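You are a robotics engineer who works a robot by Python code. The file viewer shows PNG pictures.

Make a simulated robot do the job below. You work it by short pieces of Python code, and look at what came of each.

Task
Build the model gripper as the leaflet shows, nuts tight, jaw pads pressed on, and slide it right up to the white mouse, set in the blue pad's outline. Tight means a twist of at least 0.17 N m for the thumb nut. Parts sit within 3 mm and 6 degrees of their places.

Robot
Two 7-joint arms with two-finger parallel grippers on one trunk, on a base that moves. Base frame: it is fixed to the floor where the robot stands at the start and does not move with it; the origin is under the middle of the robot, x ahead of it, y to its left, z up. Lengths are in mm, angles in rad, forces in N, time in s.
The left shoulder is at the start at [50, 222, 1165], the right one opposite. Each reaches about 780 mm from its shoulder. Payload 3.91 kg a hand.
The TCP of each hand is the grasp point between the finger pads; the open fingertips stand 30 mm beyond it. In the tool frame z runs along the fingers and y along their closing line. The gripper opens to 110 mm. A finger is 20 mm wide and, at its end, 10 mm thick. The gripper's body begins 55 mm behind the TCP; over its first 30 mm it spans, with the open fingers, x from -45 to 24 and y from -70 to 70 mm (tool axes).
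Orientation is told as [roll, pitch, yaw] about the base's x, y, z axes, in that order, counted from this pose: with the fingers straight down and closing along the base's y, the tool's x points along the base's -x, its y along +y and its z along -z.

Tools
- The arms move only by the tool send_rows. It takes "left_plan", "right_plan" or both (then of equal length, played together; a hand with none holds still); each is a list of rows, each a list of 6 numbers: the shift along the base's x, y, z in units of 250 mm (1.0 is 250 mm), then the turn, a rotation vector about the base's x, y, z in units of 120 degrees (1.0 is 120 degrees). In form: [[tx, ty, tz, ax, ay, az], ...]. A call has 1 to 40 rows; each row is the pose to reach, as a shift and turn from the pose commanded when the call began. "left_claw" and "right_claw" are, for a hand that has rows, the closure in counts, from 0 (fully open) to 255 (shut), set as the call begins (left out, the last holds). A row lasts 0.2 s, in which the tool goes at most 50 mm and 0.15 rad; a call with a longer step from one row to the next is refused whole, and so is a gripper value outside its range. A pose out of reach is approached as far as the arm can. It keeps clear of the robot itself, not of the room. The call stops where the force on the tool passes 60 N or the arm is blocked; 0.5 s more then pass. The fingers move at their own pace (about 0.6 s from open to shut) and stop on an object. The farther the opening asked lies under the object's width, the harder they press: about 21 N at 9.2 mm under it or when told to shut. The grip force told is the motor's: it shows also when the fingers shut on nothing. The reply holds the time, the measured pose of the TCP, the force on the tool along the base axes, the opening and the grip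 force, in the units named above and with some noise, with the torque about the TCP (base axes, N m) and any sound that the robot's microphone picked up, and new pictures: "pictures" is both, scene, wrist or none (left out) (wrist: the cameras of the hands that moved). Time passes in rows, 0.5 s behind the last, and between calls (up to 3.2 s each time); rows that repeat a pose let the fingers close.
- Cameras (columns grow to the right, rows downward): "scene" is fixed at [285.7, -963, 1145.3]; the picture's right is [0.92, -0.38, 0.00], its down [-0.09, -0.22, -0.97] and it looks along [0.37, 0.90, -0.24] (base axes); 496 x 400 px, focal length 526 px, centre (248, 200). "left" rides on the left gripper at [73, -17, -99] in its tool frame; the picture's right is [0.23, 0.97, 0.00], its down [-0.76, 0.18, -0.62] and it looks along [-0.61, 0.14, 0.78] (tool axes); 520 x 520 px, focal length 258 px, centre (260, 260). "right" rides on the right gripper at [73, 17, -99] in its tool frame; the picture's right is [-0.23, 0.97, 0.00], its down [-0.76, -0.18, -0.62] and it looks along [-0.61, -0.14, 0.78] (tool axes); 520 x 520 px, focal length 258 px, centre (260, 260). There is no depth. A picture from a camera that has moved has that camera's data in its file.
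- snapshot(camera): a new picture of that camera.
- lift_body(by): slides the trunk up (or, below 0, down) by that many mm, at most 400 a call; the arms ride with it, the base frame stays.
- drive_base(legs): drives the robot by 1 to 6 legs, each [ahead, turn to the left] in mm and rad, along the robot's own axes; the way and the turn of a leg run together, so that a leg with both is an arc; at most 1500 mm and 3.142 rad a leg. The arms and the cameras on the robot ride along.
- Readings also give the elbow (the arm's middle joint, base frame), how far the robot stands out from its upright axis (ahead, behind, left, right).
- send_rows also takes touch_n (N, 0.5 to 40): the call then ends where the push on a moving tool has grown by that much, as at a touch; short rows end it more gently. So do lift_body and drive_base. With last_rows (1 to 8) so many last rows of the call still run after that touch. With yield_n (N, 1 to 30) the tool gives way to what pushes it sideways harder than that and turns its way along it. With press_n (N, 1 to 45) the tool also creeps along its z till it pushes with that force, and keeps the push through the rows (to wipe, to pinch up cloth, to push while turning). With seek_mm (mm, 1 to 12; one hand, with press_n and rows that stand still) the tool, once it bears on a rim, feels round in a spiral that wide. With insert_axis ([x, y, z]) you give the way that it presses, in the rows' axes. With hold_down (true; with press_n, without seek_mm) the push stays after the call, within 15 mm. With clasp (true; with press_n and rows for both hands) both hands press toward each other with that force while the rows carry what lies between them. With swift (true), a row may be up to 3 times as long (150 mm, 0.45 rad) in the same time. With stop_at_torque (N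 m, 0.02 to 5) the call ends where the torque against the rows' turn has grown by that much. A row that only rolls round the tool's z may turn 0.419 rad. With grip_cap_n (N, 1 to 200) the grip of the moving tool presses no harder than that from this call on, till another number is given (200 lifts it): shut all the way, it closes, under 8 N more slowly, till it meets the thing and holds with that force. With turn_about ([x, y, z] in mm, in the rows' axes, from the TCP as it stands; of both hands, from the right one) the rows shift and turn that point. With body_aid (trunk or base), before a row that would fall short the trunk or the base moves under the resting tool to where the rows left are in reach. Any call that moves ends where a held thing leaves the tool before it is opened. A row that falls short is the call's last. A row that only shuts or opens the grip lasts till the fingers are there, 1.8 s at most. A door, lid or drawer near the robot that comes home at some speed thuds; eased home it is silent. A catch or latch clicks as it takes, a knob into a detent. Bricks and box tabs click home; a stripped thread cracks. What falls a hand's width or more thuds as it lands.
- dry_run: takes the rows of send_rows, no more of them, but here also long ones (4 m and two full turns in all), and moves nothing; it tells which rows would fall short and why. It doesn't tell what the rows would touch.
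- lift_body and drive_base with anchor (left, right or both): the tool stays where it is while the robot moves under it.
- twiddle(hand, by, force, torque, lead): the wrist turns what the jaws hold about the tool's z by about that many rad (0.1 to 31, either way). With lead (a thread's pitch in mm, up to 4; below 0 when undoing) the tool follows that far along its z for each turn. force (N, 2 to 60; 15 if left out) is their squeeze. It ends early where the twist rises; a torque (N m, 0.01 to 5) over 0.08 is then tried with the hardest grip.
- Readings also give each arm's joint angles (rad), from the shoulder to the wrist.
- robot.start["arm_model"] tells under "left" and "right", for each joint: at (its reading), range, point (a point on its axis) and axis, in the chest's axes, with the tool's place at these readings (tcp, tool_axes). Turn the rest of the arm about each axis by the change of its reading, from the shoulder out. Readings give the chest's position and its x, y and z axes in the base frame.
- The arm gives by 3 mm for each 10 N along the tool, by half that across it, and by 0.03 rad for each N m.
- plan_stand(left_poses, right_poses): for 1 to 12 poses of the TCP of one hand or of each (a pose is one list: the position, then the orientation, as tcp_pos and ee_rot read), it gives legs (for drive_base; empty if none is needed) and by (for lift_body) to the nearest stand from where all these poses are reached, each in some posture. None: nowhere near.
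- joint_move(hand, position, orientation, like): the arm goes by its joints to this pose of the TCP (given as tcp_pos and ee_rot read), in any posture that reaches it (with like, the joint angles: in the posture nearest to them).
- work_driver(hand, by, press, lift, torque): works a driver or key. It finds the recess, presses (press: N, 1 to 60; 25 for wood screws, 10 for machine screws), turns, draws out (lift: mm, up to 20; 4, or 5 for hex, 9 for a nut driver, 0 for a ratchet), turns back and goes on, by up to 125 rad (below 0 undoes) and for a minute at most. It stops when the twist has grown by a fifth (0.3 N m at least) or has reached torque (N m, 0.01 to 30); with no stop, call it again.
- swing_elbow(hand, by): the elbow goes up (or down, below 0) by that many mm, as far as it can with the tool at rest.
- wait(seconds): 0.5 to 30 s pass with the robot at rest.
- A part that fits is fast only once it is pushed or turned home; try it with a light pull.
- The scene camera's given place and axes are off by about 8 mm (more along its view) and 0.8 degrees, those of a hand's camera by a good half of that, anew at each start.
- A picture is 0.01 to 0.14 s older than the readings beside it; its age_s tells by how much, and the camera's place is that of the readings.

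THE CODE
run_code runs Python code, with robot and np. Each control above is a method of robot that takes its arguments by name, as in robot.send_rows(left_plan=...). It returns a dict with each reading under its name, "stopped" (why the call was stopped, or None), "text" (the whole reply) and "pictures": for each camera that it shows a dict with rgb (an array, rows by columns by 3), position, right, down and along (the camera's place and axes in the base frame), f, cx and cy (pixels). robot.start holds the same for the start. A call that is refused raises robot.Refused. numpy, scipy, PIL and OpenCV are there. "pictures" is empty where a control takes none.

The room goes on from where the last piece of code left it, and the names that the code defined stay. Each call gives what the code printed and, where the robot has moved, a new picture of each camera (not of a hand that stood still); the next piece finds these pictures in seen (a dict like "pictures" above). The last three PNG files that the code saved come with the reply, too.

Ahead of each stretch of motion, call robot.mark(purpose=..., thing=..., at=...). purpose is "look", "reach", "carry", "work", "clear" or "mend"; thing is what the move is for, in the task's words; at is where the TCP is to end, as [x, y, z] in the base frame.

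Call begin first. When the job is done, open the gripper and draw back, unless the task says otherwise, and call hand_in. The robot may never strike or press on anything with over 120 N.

Request:
begin()

```text
The code runs in /workdir/runs/start0.
time_s: 0.0
left_tcp_pos: [454.2, 88.3, 1053.1]
left_ee_rot: [0.0, -0.001, 0.001]
left_ft_force: [0.6, -0.6, 0.2]
left_ft_torque: [-0.03, 0.01, 0.02]
left_width: 109.9
left_finger_force: 0.1
left_joint angles: [1.751, 0.48, -1.557, 1.623, -1.407, 1.658, -1.99]
left_elbow: [319.4, 339.8, 1216.6]
right_tcp_pos: [348.0, -203.4, 1102.7]
right_ee_rot: [-0.001, 0.0, -0.001]
right_ft_force: [0.2, 0.8, 1.1]
right_ft_torque: [0.01, 0.0, 0.03]
right_width: 110.0
right_finger_force: 0.0
right_joint angles: [1.524, 0.895, -1.035, 2.105, -1.328, 2.011, -1.887]
right_elbow: [249.1, -442.1, 1167.9]
trunk travel left (down, up): [-407.0, 75.0]
robot x, y, heading: [-4.8, 3.1, 0.001]
stands out: [499.0, 293.0, 401.0, 513.0]
chest position: [0.1, 0.1, 1165.4]
chest axes: [[1.0, 0.0, 0.0], [0.0, 1.0, 0.0], [0.0, 0.0, 1.0]]
at 0 s; pictures: scene, right, left
```

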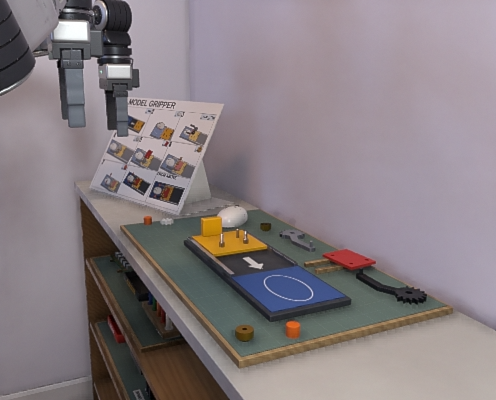

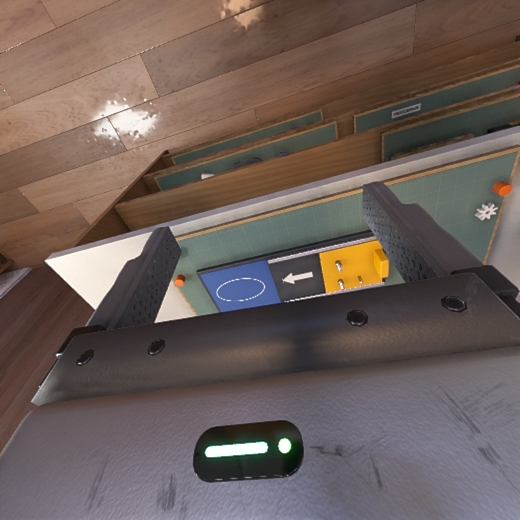

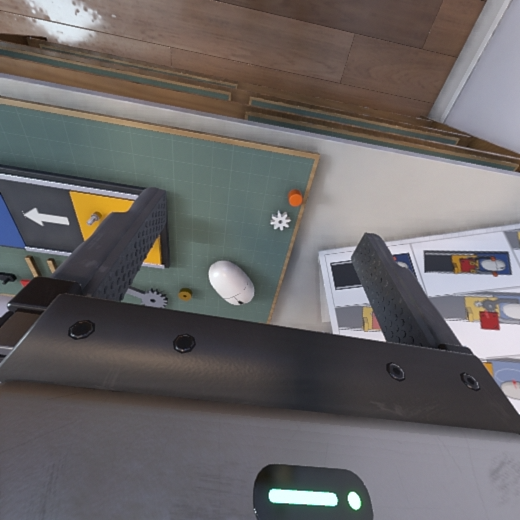

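```python
from PIL import Image
import cv2, os
print(robot.start.keys())
for k,v in robot.start['pictures'].items():
    print(k,{a:(b if a!='rgb' else b.shape) for a,b in v.items()})
print(robot.start['arm_model'])
P0=robot.start['pictures']
def crop(p,box,s=4,name='c.png'):
    im=Image.fromarray(p['rgb'] if isinstance(p,dict) else p).crop(box)
    im=im.resize((int(im.width*s),int(im.height*s)),Image.LANCZOS); im.save(name); return im
crop(P0['scene'],(80,85,240,225),7,'a.png')
crop(P0['scene'],(110,190,470,380),4,'b.png')
print(os.getcwd(), os.listdir('.'))
```

```text
dict_keys(['stopped', 'text', 'time_s', 'left_tcp_pos', 'left_ee_rot', 'left_ft_force', 'left_ft_torque', 'left_width', 'left_finger_force', 'left_joint angles', 'left_elbow', 'right_tcp_pos', 'right_ee_rot', 'right_ft_force', 'right_ft_torque', 'right_width', 'right_finger_force', 'right_joint angles', 'right_elbow', 'trunk travel left (down, up)', 'robot x, y, heading', 'stands out', 'chest position', 'chest axes', 'pictures', 'arm_model'])
scene {'position': array([ 285.7, -963. , 1145.3]), 'right': array([ 0.9233, -0.3841,  0.    ]), 'down': array([-0.0913, -0.2195, -0.9713]), 'along': array([ 0.3731,  0.8968, -0.2377]), 'f': 526.0, 'cx': 248.0, 'cy': 200.0, 'age_s': 0.042, 'rgb': (400, 496, 3)}
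right {'position': array([ 276.1, -186.1, 1202.4]), 'right': array([2.271e-01, 9.739e-01, 4.000e-04]), 'down': array([ 0.761 , -0.1776,  0.6239]), 'along': array([ 0.6077, -0.1413, -0.7815]), 'f': 258.1, 'cx': 260.0, 'cy': 260.0, 'age_s': 0.018, 'rgb': (520, 520, 3)}
left {'position': array([ 380.4,   70.6, 1152. ]), 'right': array([-0.2269,  0.974 ,  0.0016]), 'down': array([0.7615, 0.1764, 0.6237]), 'along': array([ 0.6071,  0.1428, -0.7817]), 'f': 258.1, 'cx': 260.0, 'cy': 260.0, 'age_s': 0.016, 'rgb': (520, 520, 3)}
{'left': {'at': [1.75039, 0.47927, -1.55701, 1.62263, -1.40674, 1.65824, -1.98985], 'range': [[-1.15192, 2.96706], [-0.40143, 2.56563], [-2.56563, 2.56563], [0.03491, 2.51327], [-2.86234, 2.86234], [-2.00713, 2.00713], [-3.00197, 3.00197]], 'point': [[50.0, 157.8, 0.0], [50.0, 222.2, 0.0], [127.9, 263.4, 14.2], [318.9, 341.7, 49.1], [374.1, 266.1, 60.4], [453.5, 87.9, 77.6], [453.5, 87.9, 22.6]], 'axis': [[0.0, -1.0, 0.0], [-0.1786, 0.0, 0.9839], [-0.8731, -0.4611, -0.1585], [0.1849, -0.0123, -0.9827], [-0.4053, 0.91, -0.0876], [0.9135, 0.4069, 0.0005], [-0.0006, 0.0, 1.0]], 'slides': [False, False, False, False, False, False, False], 'tcp': [453.6, 87.9, -112.4], 'tool_axes': [[-1.0, 0.0, -0.0006], [0.0, 1.0, 0.0], [0.0006, 0.0, -1.0]]}, 'right': {'at': [1.52297, 0.89605, -1.03568, 2.10557, -1.3282, 2.00992, -1.886], 'range': [[-1.15192, 2.96706], [-0.40143, 2.56563], [-2.56563, 2.56563], [0.03491, 2.51327], [-2.86234, 2.86234], [-2.00713, 2.00713], [-3.00197, 3.00197]], 'point': [[50.0, -157.8, 0.0], [50.0, -222.2, 0.0], [105.7, -292.0, -2.7], [249.6, -443.9, 0.6], [293.3, -372.6, 44.2], [348.2, -204.1, 127.6], [348.2, -204.0, 72.6]], 'axis': [[0.0, -1.0, 0.0], [-0.0478, 0.0, -0.9989], [0.624, -0.7809, -0.0299], [-0.3566, -0.3185, 0.8783], [0.2803, 0.8603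, 0.4258], [-0.9508, 0.3099, -0.0001], [0.0003, 0.0006, -1.0]], 'slides': [False, False, False, False, False, False, False], 'tcp': [348.2, -204.0, -62.4], 'tool_axes': [[-1.0, -0.0002, -0.0003], [-0.0002, 1.0, 0.0006], [0.0003, 0.0006, -1.0]]}}
/workdir/runs/start0 ['now.json', '.link', '.new', 'a.png', '.mark', '.shown', 'printed.txt', 'pics', 'b.png']
at 0 s; pictures: a.png, b.png
```

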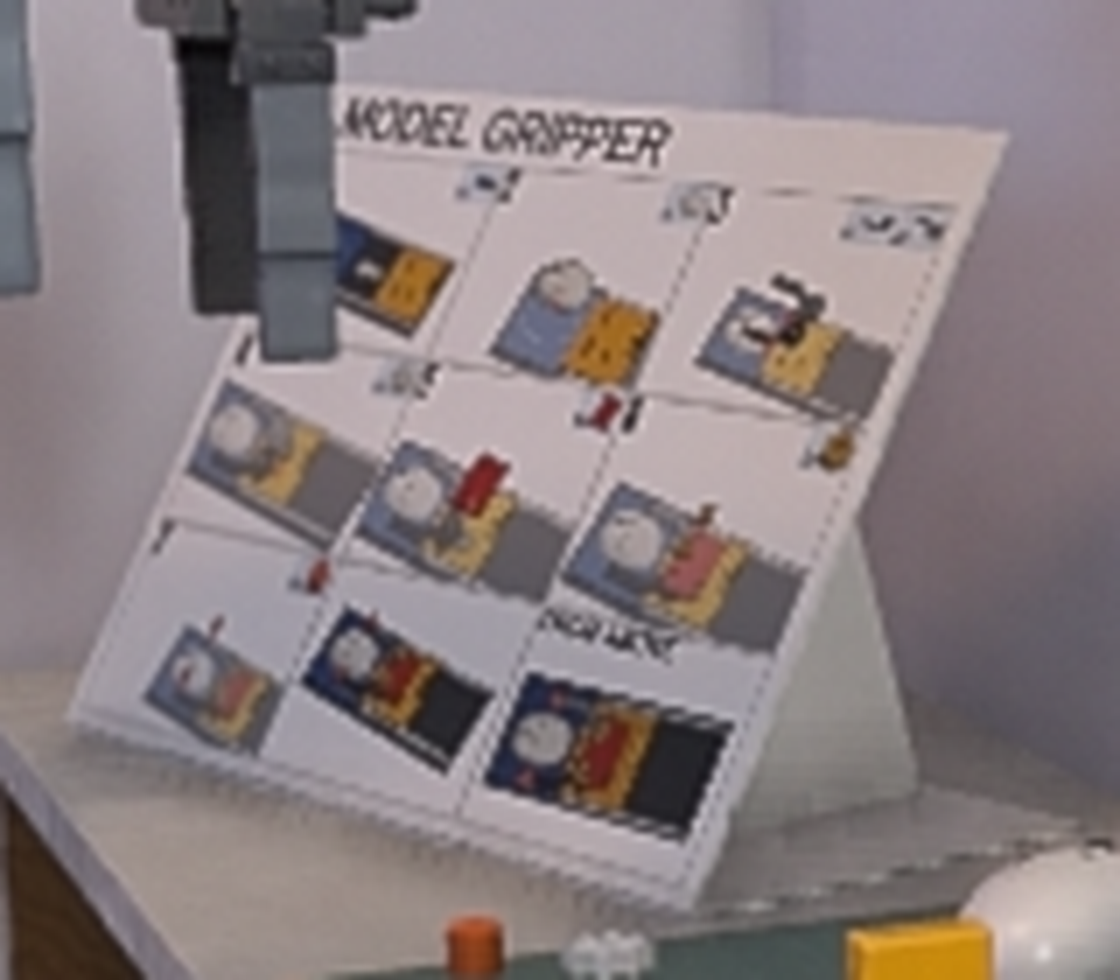

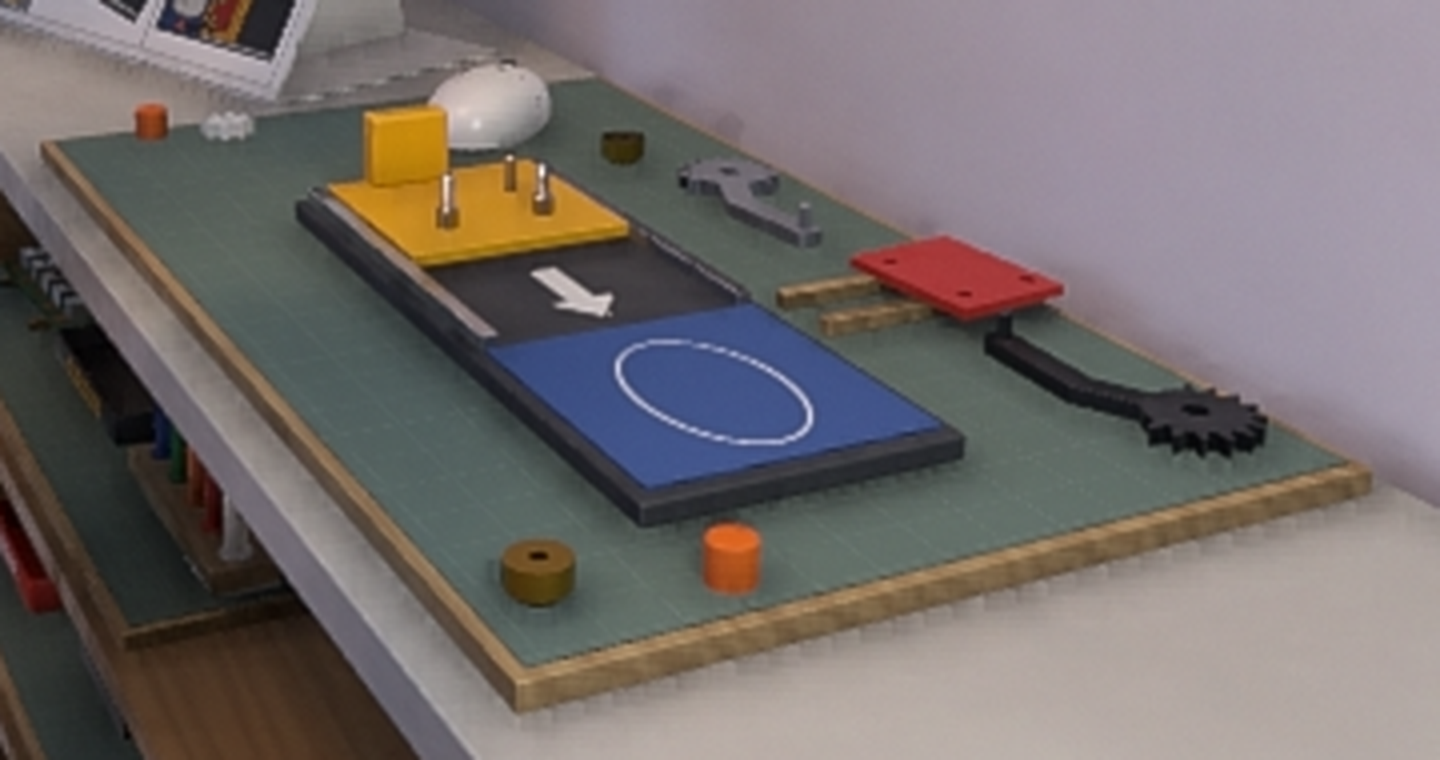

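```python
def avg(cam,n=6):
    ps=[robot.snapshot(camera=cam) for i in range(n)]
    ps=[p['pictures'][cam] for p in ps]
    p=dict(ps[-1]); p['rgb']=np.mean([q['rgb'].astype(float) for q in ps],0).round().astype(np.uint8)
    for k in ['position','right','down','along']:
        p[k]=np.mean([q[k] for q in ps],0)
    return p
import time
t=time.time()
S0=avg('scene',8); L0=avg('left'); R0=avg('right')
print(time.time()-t)
r=robot.snapshot(camera='scene'); print(r['text'])
crop(L0,(0,130,340,340),4,'a.png')
crop(R0,(160,150,520,330),4,'b.png')
crop(L0,(310,210,520,420),5,'c.png')
```

```text
5.842539072036743
taken
at 0 s; pictures: a.png, b.png, c.png
```

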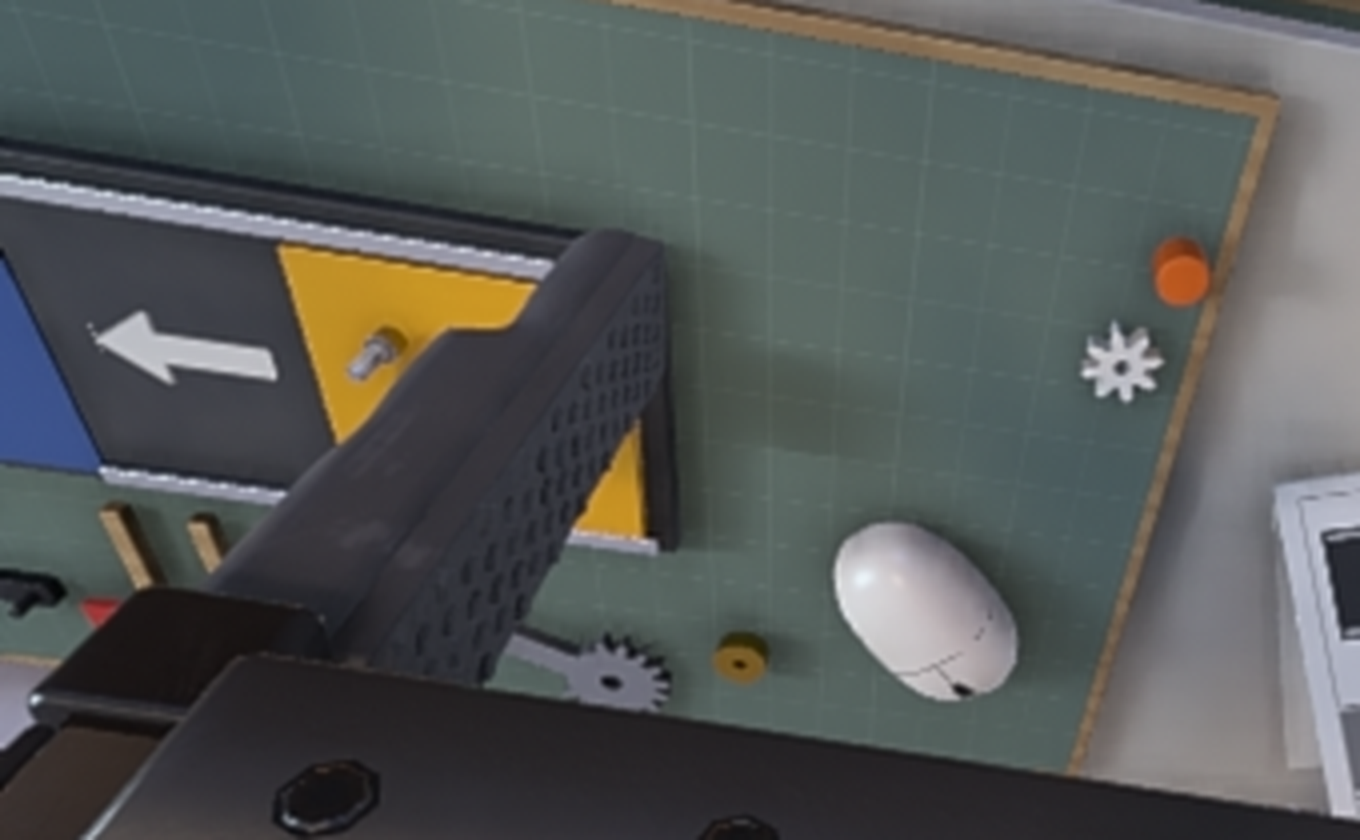

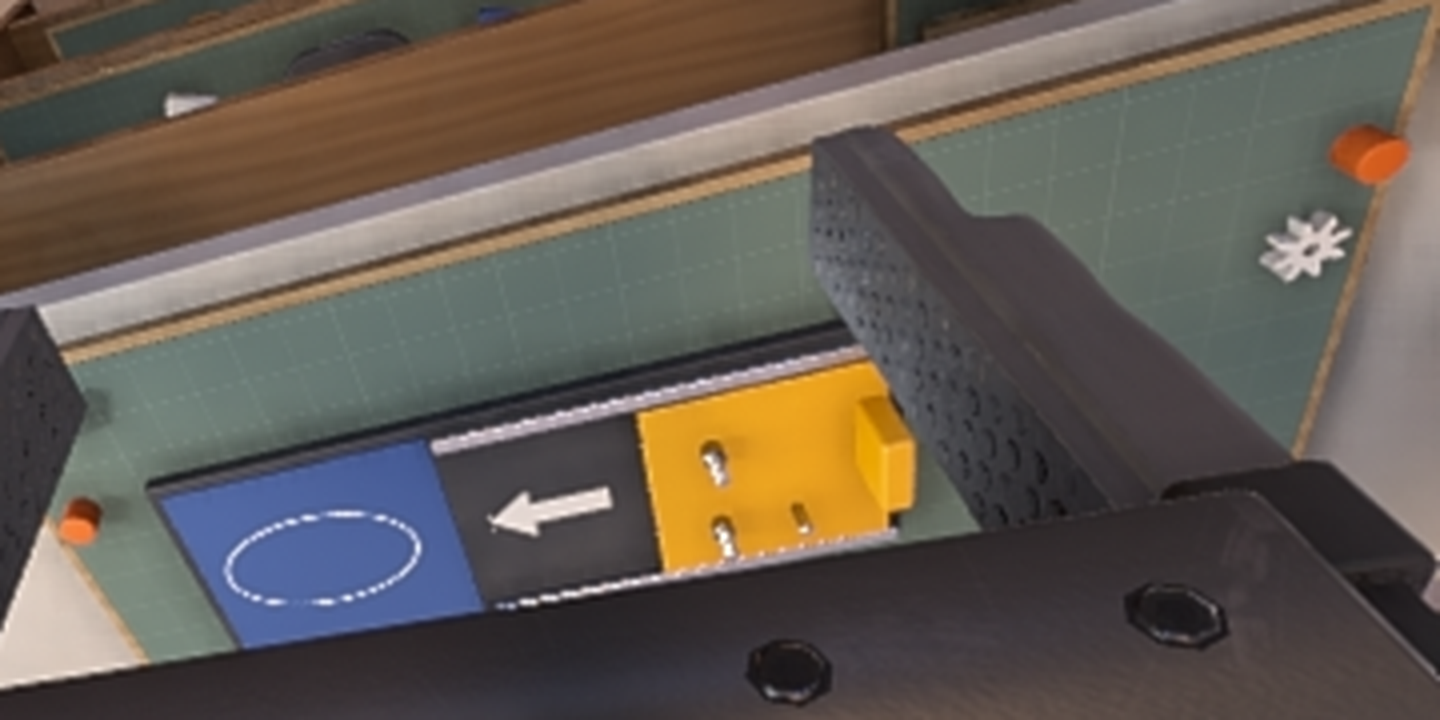

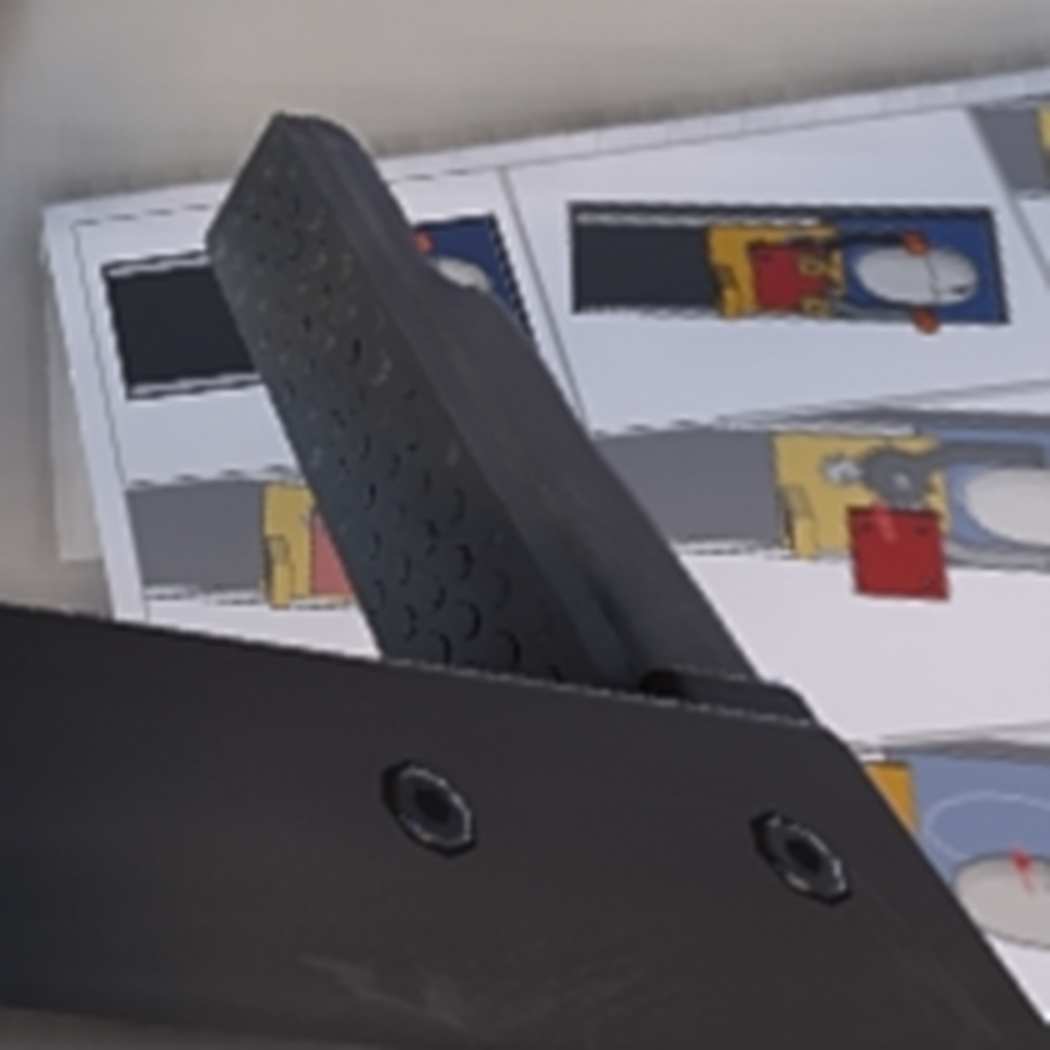

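```python
from scipy.spatial.transform import Rotation as Rot
np.set_printoptions(precision=3,suppress=True,linewidth=160)
def ray(p,u,v):
    d=p['along']+p['right']*(u-p['cx'])/p['f']+p['down']*(v-p['cy'])/p['f']
    return np.array(p['position'],float),d/np.linalg.norm(d)
def tri(*obs):
    A=np.zeros((3,3));b=np.zeros(3);rs=[]
    for p,u,v in obs:
        o,d=ray(p,u,v);M=np.eye(3)-np.outer(d,d);A+=M;b+=M@o;rs.append((o,M))
    x=np.linalg.solve(A,b)
    return x,np.array([np.linalg.norm(M@(x-o)) for o,M in rs])
def onz(p,u,v,z):
    o,d=ray(p,u,v);return o+d*(z-o[2])/d[2]
def proj(p,X):
    X=np.asarray(X,float)-p['position'];z=X@p['along']
    return np.stack([p['cx']+p['f']*(X@p['right'])/z,p['cy']+p['f']*(X@p['down'])/z],-1)
s=lambda u,v:(S0,110+u/4,190+v/4)
l=lambda u,v:(L0,u/4,130+v/4)
r_=lambda u,v:(R0,160+u/4,150+v/4)
print('padL top',tri(s(151,107),l(1184,280),r_(1385,160)))
print('pinion',tri(s(228,120),l(1122,368),r_(1311,248)))
print('arrow tip',tri(s(610,318),l(92,338),r_(488,522)))
print('mat corner',tri(s(42,143),l(1278,98)))
print('nut far',tri(s(622,135),l(740,664)))
print('grey hub',tri(s(730,171),l(612,682)))
print('padR',tri(s(731,533),r_(77,527)))
print('sled corner',tri(s(418,258),l(277,246),r_(637,412)))
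print('stud near top',tri(s(447,175),l(355,372),r_(720,482)))
print('stud far top',tri(s(542,164),r_(730,556)))
print('blue corner',tri(s(645,490),r_(160,494)))
print('leaflet corner',tri((S0,80+692/7,85+905/7),(L0,310+45/5,210+210/5)))
crop(S0,(80,85,240,225),7,'a.png')
crop(S0,(180,195,440,320),6,'b.png')
```

```text
padL top (array([514.669, 146.982, 833.951]), array([5.198, 5.355, 7.574]))
pinion (array([555.513, 138.161, 825.133]), array([5.395, 5.569, 7.313]))
arrow tip (array([ 626.016, -218.181,  827.24 ]), array([4.155, 4.475, 5.214]))
mat corner (array([455.869, 166.143, 816.934]), array([3.198, 3.198]))
nut far (array([735.954,  17.744, 831.307]), array([2.618, 2.618]))
grey hub (array([770.375, -40.549, 823.706]), array([2.326, 2.326]))
padR (array([ 576.225, -417.663,  834.541]), array([2.326, 2.326]))
sled corner (array([ 568.896, -141.345,  835.251]), array([4.204, 4.505, 4.836]))
stud near top (array([ 594.375, -110.7  ,  860.937]), array([4.876, 5.366, 6.437]))
stud far top (array([ 635.395, -115.23 ,  864.947]), array([2.743, 2.743]))
blue corner (array([ 567.613, -372.135,  830.949]), array([2.693, 2.693]))
leaflet corner (array([601.704, 222.102, 814.12 ]), array([2.543, 2.543]))
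at 0 s; pictures: a.png, b.png
```

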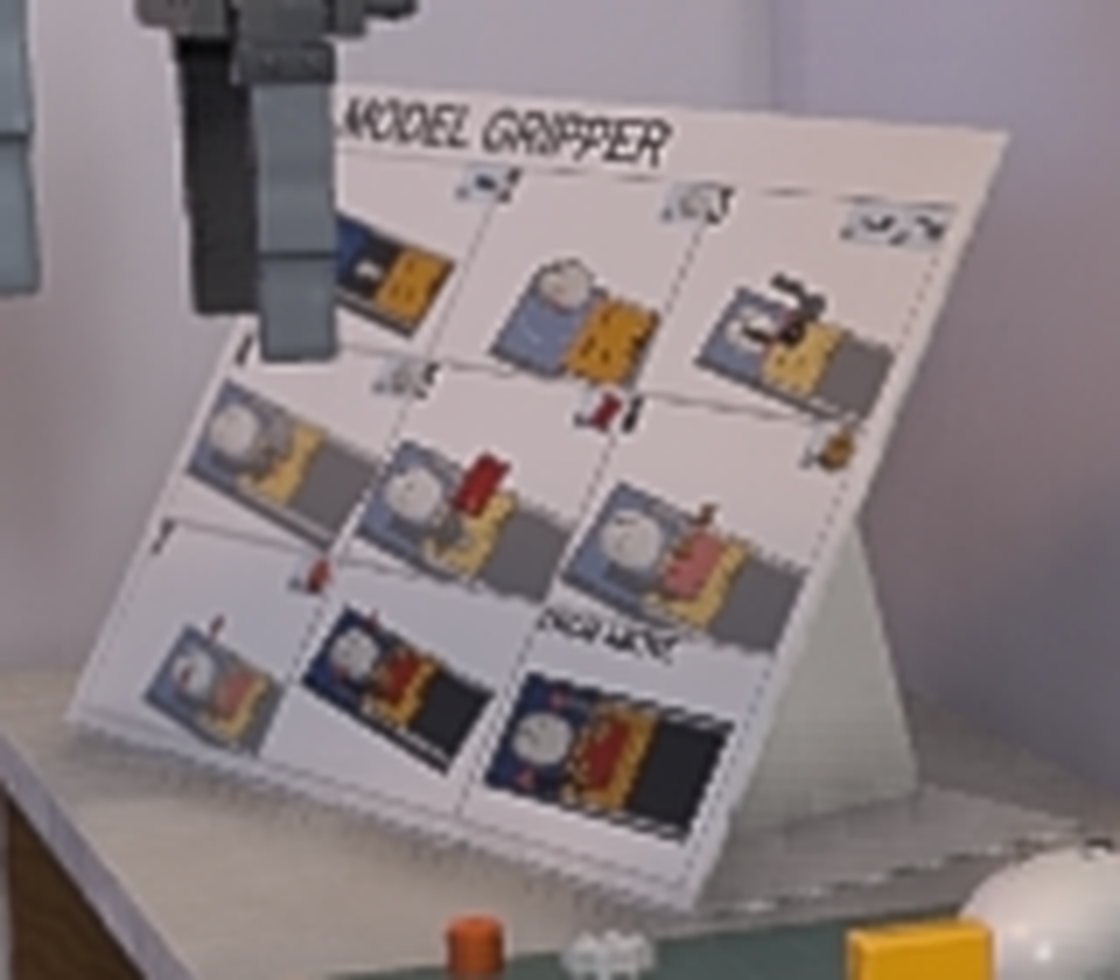

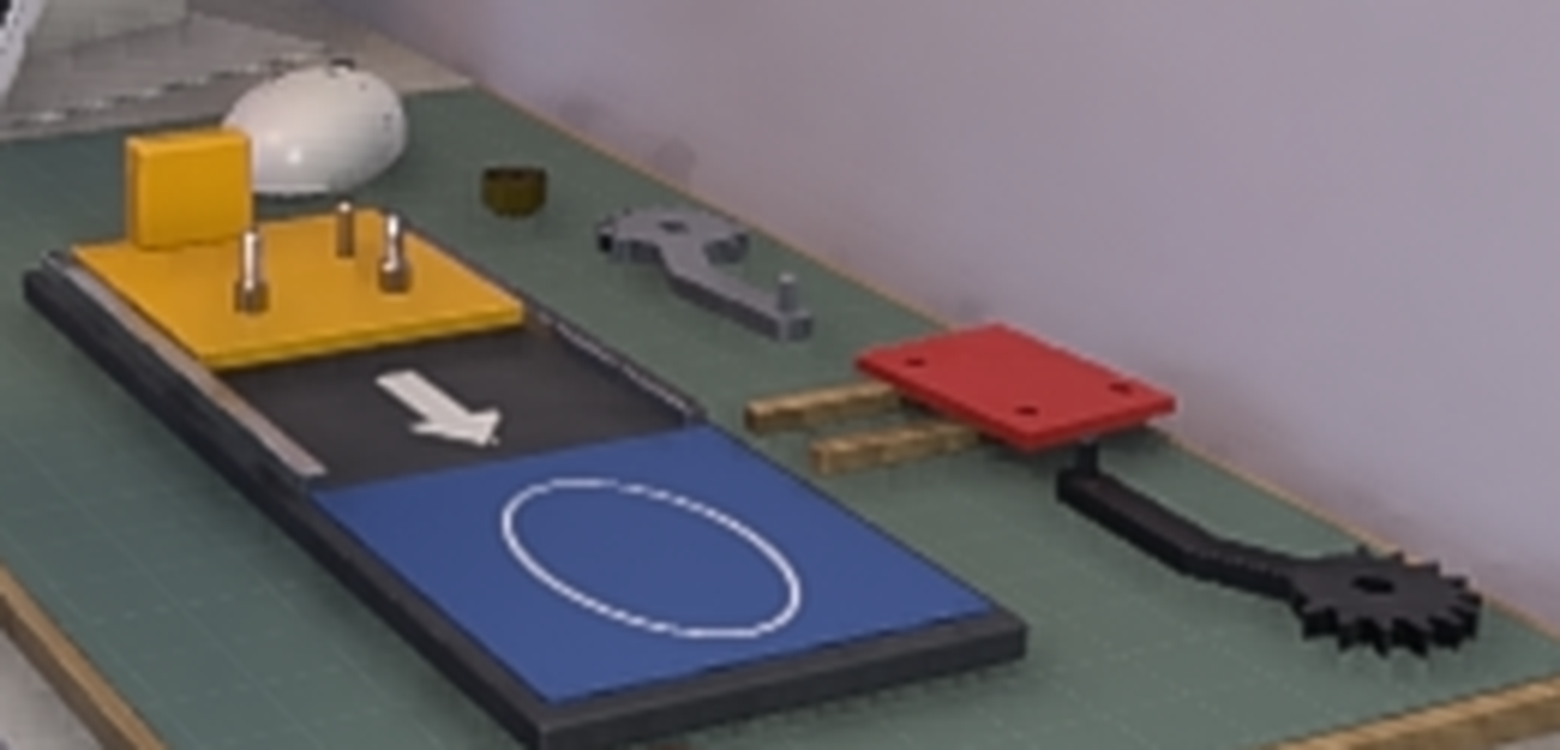

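```python
a=lambda u,v:(S0,80+u/7,85+v/7)
BR=onz(*a(692,905),812); BL=onz(*a(65,718),812)
print(BR,BL,np.linalg.norm(BR-BL))
e=(BR-BL)/np.linalg.norm(BR-BL)
o,d=ray(*a(1008,132)); t=((BR-o)@e)/(d@e); TR=o+t*d
print(TR,TR-BR,np.linalg.norm(TR-BR),e)
# leaflet edges in left view
c=lambda u,v:(L0,310+u/5,210+v/5)
print(onz(*c(45,210),812),onz(*c(1050,68),812))
for n,(u,v,z) in dict(matNR=(520,683,819),matFR=(1370,465,819),matFL=(600,76,819),matNL=(42,143,819),nutR=(538,555,830),blk=(1195,408,825),blktip=(1003,340,825),greytip=(805,228,825),c1=(850,261,835),c2=(945,237,835),c3=(1062,287,835),c4=(968,312,835),tableFar=(1440,500,808),tableNear=(478,760,808),mouse=(490,105,835)).items():
    print(n,onz(*s(u,v),z))
```

```text
[600.286 225.069 812.   ] [435.724 616.796 812.   ] 424.88969278908615
[ 739.808  283.681 1066.714] [139.522  58.612 254.714] 296.27829970510226 [ 0.387 -0.922  0.   ]
[606.154 223.465 812.   ] [486.599 501.096 812.   ]
matNR [ 487.849 -452.945  819.   ]
matFR [ 822.356 -434.233  819.   ]
matFL [789.421 171.563 819.   ]
matNL [451.369 157.071 819.   ]
nutR [ 514.233 -402.208  830.   ]
blk [ 788.092 -380.668  825.   ]
blktip [ 760.79  -296.191  825.   ]
greytip [ 755.521 -142.728  825.   ]
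c1 [ 737.172 -214.621  835.   ]
c2 [ 792.738 -203.402  835.   ]
c3 [ 802.845 -276.696  835.   ]
c4 [ 750.253 -286.07   835.   ]
tableFar [ 842.416 -448.345  808.   ]
tableNear [ 468.752 -468.842  808.   ]
mouse [683.356  81.743 835.   ]
at 0 s; pictures: none, as the robot has not moved
```

```python
RT0=np.diag([-1.,1,-1])
def Rof(rpy): return Rot.from_euler('xyz',rpy).as_matrix()@RT0
def camtool(p,pos,rpy):
    R=Rof(rpy); return R.T@(p['position']-pos), R.T@np.stack([p['right'],p['down'],p['along']],1)
st=robot.start
CT={h:camtool(P,np.array(st[h+'_tcp_pos']),st[h+'_ee_rot']) for h,P in (('left',P0['left']),('right',P0['right']))}
print(CT)
def vcam(h,pos,rpy):
    R=Rof(rpy);t,A=CT[h];B=R@A
    return dict(position=np.array(pos)+R@t,right=B[:,0],down=B[:,1],along=B[:,2],f=258.1,cx=260.,cy=260.)
LB=np.array([604,224,812.]);le=np.array([-0.392,0.92,0]);lu=np.array([0.92*.5,0.392*.5,.866]);ln=np.cross(lu,le)
print(ln)
def simview(pos,rpy):
    p=vcam('left',pos,rpy);im=L0['rgb'].copy()
    for i in range(4):
        for A,B in ((LB+le*140*i,LB+le*140*i+lu*265),(LB+lu*88*i,LB+lu*88*i+le*420)):
            q=proj(p,[A,B]).astype(int);cv2.line(im,tuple(map(int,q[0])),tuple(map(int,q[1])),(255,0,0),2)
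    tip=np.array(pos)+Rof(rpy)@[0,0,30]
    print('cam dist',(p['position']-LB)@ln,'tip dist',(tip-LB)@ln)
    return im
ims=[simview([520,420,1040],[0,-0.85,0.35]),simview([500,420,1020],[0,-0.95,0.35]),simview([530,420,1050],[0,-0.65,0.35])]
Image.fromarray(np.hstack(ims)).save('a.png')
for kw in [dict(right_poses=[[775,-330,850,0,0,1.57],[770,-245,855,0,0,0.1],[615,-110,865,0,0,1.57]]),
           dict(left_poses=[[683,82,855,0,0,0.5],[622,-305,870,0,0,-1.5],[760,-90,850,0,0,-1.57]],right_poses=[[775,-330,850,0,0,1.57],[770,-245,855,0,0,0.1],[615,-110,865,0,0,1.57]])]:
    try: print(robot.plan_stand(**kw)['text'])
    except Exception as ex: print(ex)
```

```text
{'left': (array([ 73.719, -17.626, -98.974]), array([[ 0.226, -0.762, -0.606],
       [ 0.974,  0.176,  0.142],
       [-0.002, -0.623,  0.782]])), 'right': (array([ 71.917,  17.128, -99.717]), array([[-0.226, -0.761, -0.608],
       [ 0.974, -0.177, -0.14 ],
       [-0.001, -0.624,  0.782]]))}
[-0.797 -0.339  0.5  ]
cam dist 226.55164802768059 tip dist 85.00318585524182
cam dist 226.6464532666001 tip dist 90.49944926623604
cam dist 231.8777085388556 tip dist 83.78502118642528
legs: [[0.0, -0.464], [167.7, 0.0], [0.0, 0.988]]
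by: -100.0
legs: None
by: None
at 0 s; pictures: scene, a.png
```

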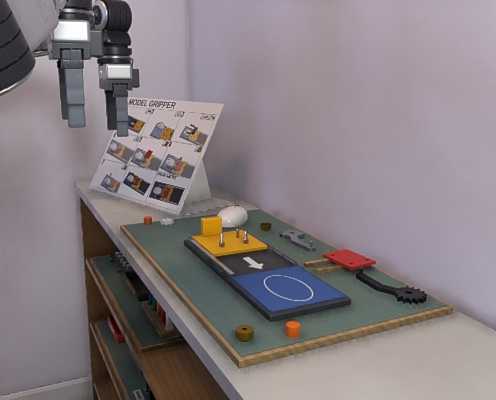

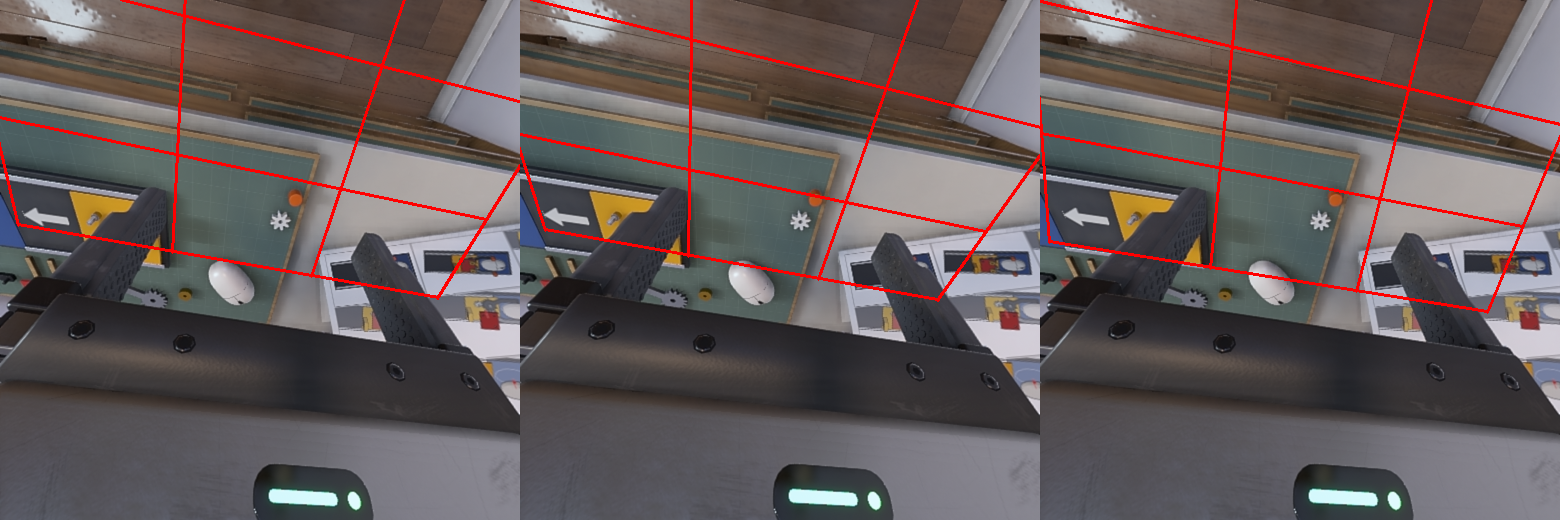

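```python
ims=[simview([515,405,1015],[-0.1,-0.55,0.25]),simview([505,405,1000],[-0.1,-0.6,0.25]),simview([500,400,1020],[-0.1,-0.55,0.25])]
Image.fromarray(np.hstack(ims)).save('a.png')
for i in range(4):
    r=robot.snapshot(camera='left');p=r['pictures']['left'];print(r.keys(),p['position'],p['along'],p['right'])
print(open('now.json').read()[:1500])
```

```text
cam dist 234.0820408595282 tip dist 85.28551680582405
cam dist 233.52354586923965 tip dist 85.08610767112931
cam dist 250.23036085952822 tip dist 101.43383680582406
dict_keys(['stopped', 'text', 'taken', 'pictures']) [ 380.4   70.6 1152. ] [ 0.607  0.143 -0.782] [-0.227  0.974  0.002]
dict_keys(['stopped', 'text', 'taken', 'pictures']) [ 380.4   70.6 1152. ] [ 0.607  0.143 -0.782] [-0.227  0.974  0.002]
dict_keys(['stopped', 'text', 'taken', 'pictures']) [ 380.4   70.6 1152. ] [ 0.607  0.143 -0.782] [-0.227  0.974  0.002]
dict_keys(['stopped', 'text', 'taken', 'pictures']) [ 380.4   70.6 1152. ] [ 0.607  0.143 -0.782] [-0.227  0.974  0.002]
{"scene": "pics/025_scene", "right": "pics/025_right", "left": "pics/025_left"}
at 0 s; pictures: a.png
```

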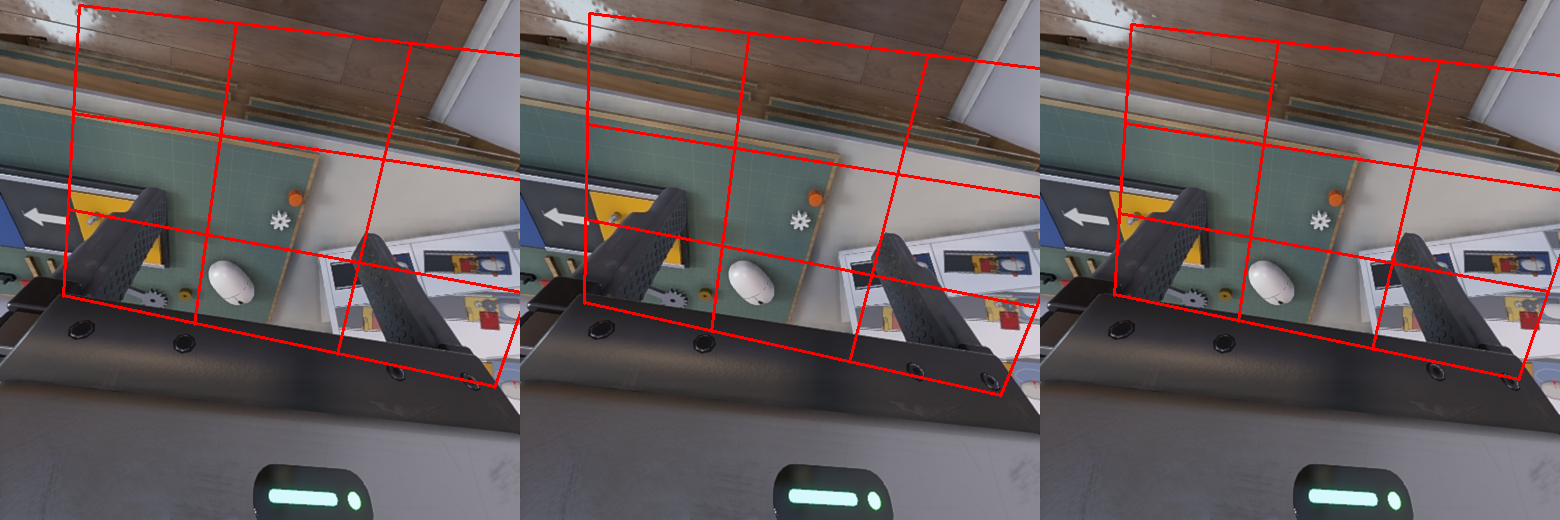

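```python
ims=[simview([555,335,1015],[-0.1,-0.6,0.25]),simview([550,325,1015],[0,-0.6,0.3]),simview([560,320,1012],[0,-0.6,0.35])]
Image.fromarray(np.hstack(ims)).save('a.png')
CMD={h:(np.array(st[h+'_tcp_pos'],float),Rof(st[h+'_ee_rot'])) for h in ('left','right')}
LAST=st; LOG=[]
def path(h,wps,v=40.,w=0.12,nmin=1,ease=True):
    """wps: list of (pos, R or rpy); rounded path, rows relative to commanded pose"""
    p0,R0_=CMD[h]
    Ps=[p0]+[np.array(a,float) for a,b in wps]
    Rs=[R0_]+[(b if np.shape(b)==(3,3) else Rof(b)) for a,b in wps]
    seg=[max(np.linalg.norm(Ps[i+1]-Ps[i])/v,Rot.from_matrix(Rs[i+1]@Rs[i].T).magnitude()/w,1e-6) for i in range(len(wps))]
    T=np.r_[0,np.cumsum(seg)]
    n=max(nmin,int(np.ceil(T[-1]+(1.0 if ease and T[-1]>1 else 0))))
    wts=np.ones(n)
    if ease and n>=3: wts[0]=wts[-1]=0.5
    ts=np.cumsum(wts)/wts.sum()*T[-1]
    out=[]
    for t in ts:
        i=min(np.searchsorted(T,t-1e-9)-1,len(seg)-1);i=max(i,0);f=(t-T[i])/seg[i]
        p=Ps[i]+(Ps[i+1]-Ps[i])*f
        R=Rot.from_rotvec(Rot.from_matrix(Rs[i+1]@Rs[i].T).as_rotvec()*f).as_matrix()@Rs[i]
        out.append((p,R))
    return out
def torows(h,poses):
    p0,R0_=CMD[h]
    return [[float(x) for x in np.r_[(p-p0)/250,Rot.from_matrix(R@R0_.T).as_rotvec()/(2*np.pi/3)]] for p,R in poses]
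ps=path('left',[([552,328,1015],[-0.03,-0.6,0.3])])
print(len(ps),robot.dry_run(left_plan=torows('left',ps))['text'])
```

```text
cam dist 224.95106586923967 tip dist 76.51362767112931
cam dist 232.39688255743997 tip dist 83.26942919450504
cam dist 224.2588495185937 tip dist 75.44249746512166
8 every row is in reach
at 0 s; pictures: scene, a.png
```

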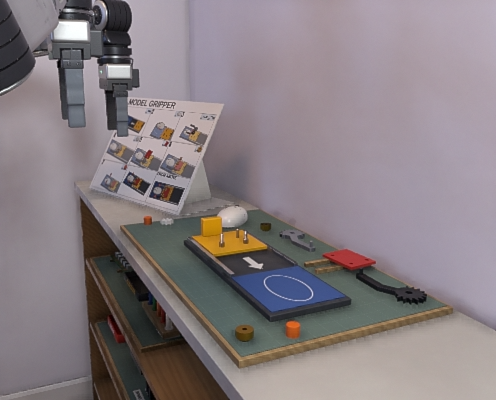

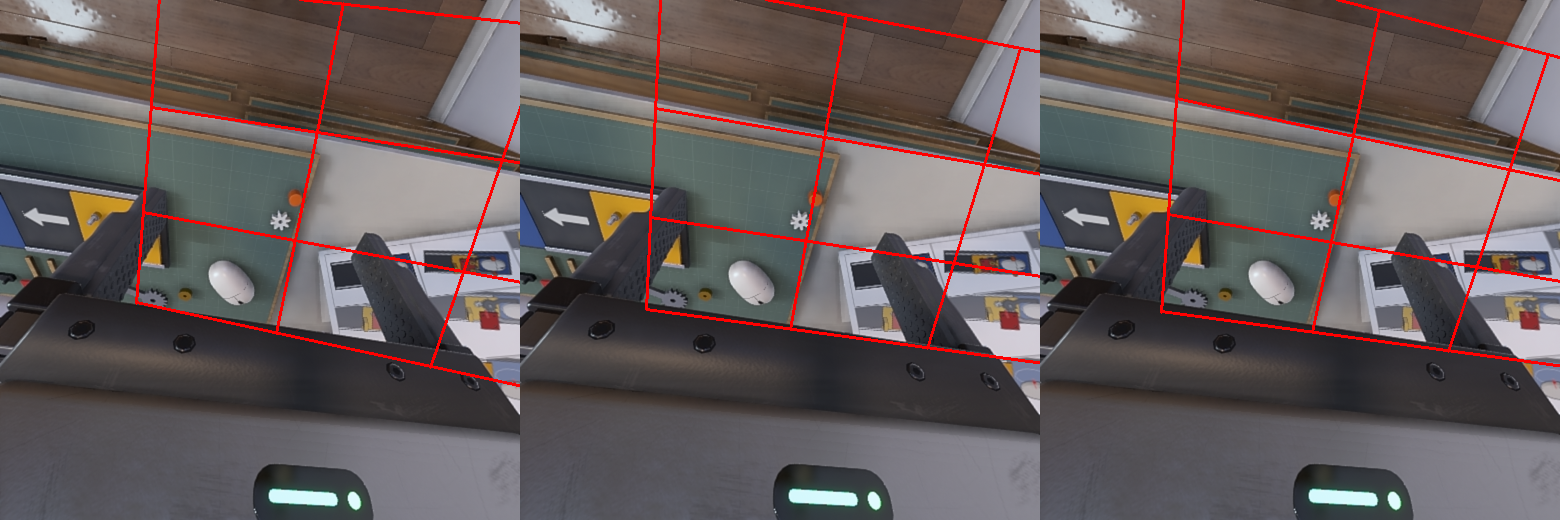

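```python
def after(r,exact=None):
    global LAST
    LAST=r; LOG.append({k:v for k,v in r.items() if k!='pictures'})
    for h in ('left','right'):
        if h+'_tcp_pos' not in r: continue
        m=(np.array(r[h+'_tcp_pos'],float),Rof(r[h+'_ee_rot']))
        if exact is not None and h in exact: CMD[h]=exact[h] if exact[h] is not None else m
    return r
def claw(w): return int(round(np.clip(255*(1-w/110.),0,255)))
def go(left=None,right=None,lw=None,rw=None,v=40.,w=0.12,nmin=1,ease=True,hold=0,show=True,**kw):
    W={h:x for h,x in (('left',left),('right',right)) if x is not None}
    ps={h:path(h,x,v,w,nmin,ease) for h,x in W.items()}
    n=max(len(x) for x in ps.values())
    ps={h:path(h,x,v,w,n,ease) for h,x in W.items()}
    args={h+'_plan':torows(h,x+[x[-1]]*hold) for h,x in ps.items()}
    if lw is not None: args['left_claw']=claw(lw)
    if rw is not None: args['right_claw']=claw(rw)
    r=robot.send_rows(**args,**kw)
    soft=r['stopped'] or any(k in kw for k in ('press_n','yield_n'))
    after(r,{h:(None if soft else ps[h][-1]) for h in ps})
    if show: print(r['text'])
    return r
robot.mark(purpose='look',thing='leaflet',at=[546,326,1012])
r=go(left=[([546,326,1012],[-0.02,-0.58,0.29])])
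L1=avg('left')
im=Image.fromarray(L1['rgb']).crop((120,0,520,340)).rotate(180).resize((1600,1360),Image.LANCZOS);im.save('a.png')
```

```text
time_s: 2.2
left_tcp_pos: [543.4, 323.6, 1012.1]
left_ee_rot: [-0.016, -0.579, 0.287]
left_ft_force: [0.6, -0.1, 0.8]
left_ft_torque: [0.04, 0.04, 0.01]
left_width: 109.9
left_finger_force: 0.2
left_joint angles: [1.689, 1.058, -1.698, 1.778, -2.019, 1.225, -2.047]
left_elbow: [210.6, 471.1, 1177.4]
right_tcp_pos: [348.0, -203.6, 1102.9]
right_ee_rot: [-0.001, 0.0, -0.001]
right_ft_force: [0.7, 0.0, 0.0]
right_ft_torque: [-0.01, -0.01, 0.03]
right_width: 110.0
right_finger_force: 0.0
right_joint angles: [1.531, 0.894, -1.033, 2.1, -1.321, 2.018, -1.885]
right_elbow: [250.2, -442.8, 1165.4]
left joints allow a turn about the tool's z of: [1.047, -5.236]
trunk travel left (down, up): [-407.0, 75.0]
robot x, y, heading: [-4.8, 3.1, 0.001]
stands out: [584.0, 293.0, 537.0, 512.0]
chest position: [0.1, -1.6, 1162.5]
chest axes: [[1.0, 0.0, 0.0], [0.0, 1.0, 0.0], [0.0, 0.0, 1.0]]
at 2 s; pictures: scene, left, a.png
```

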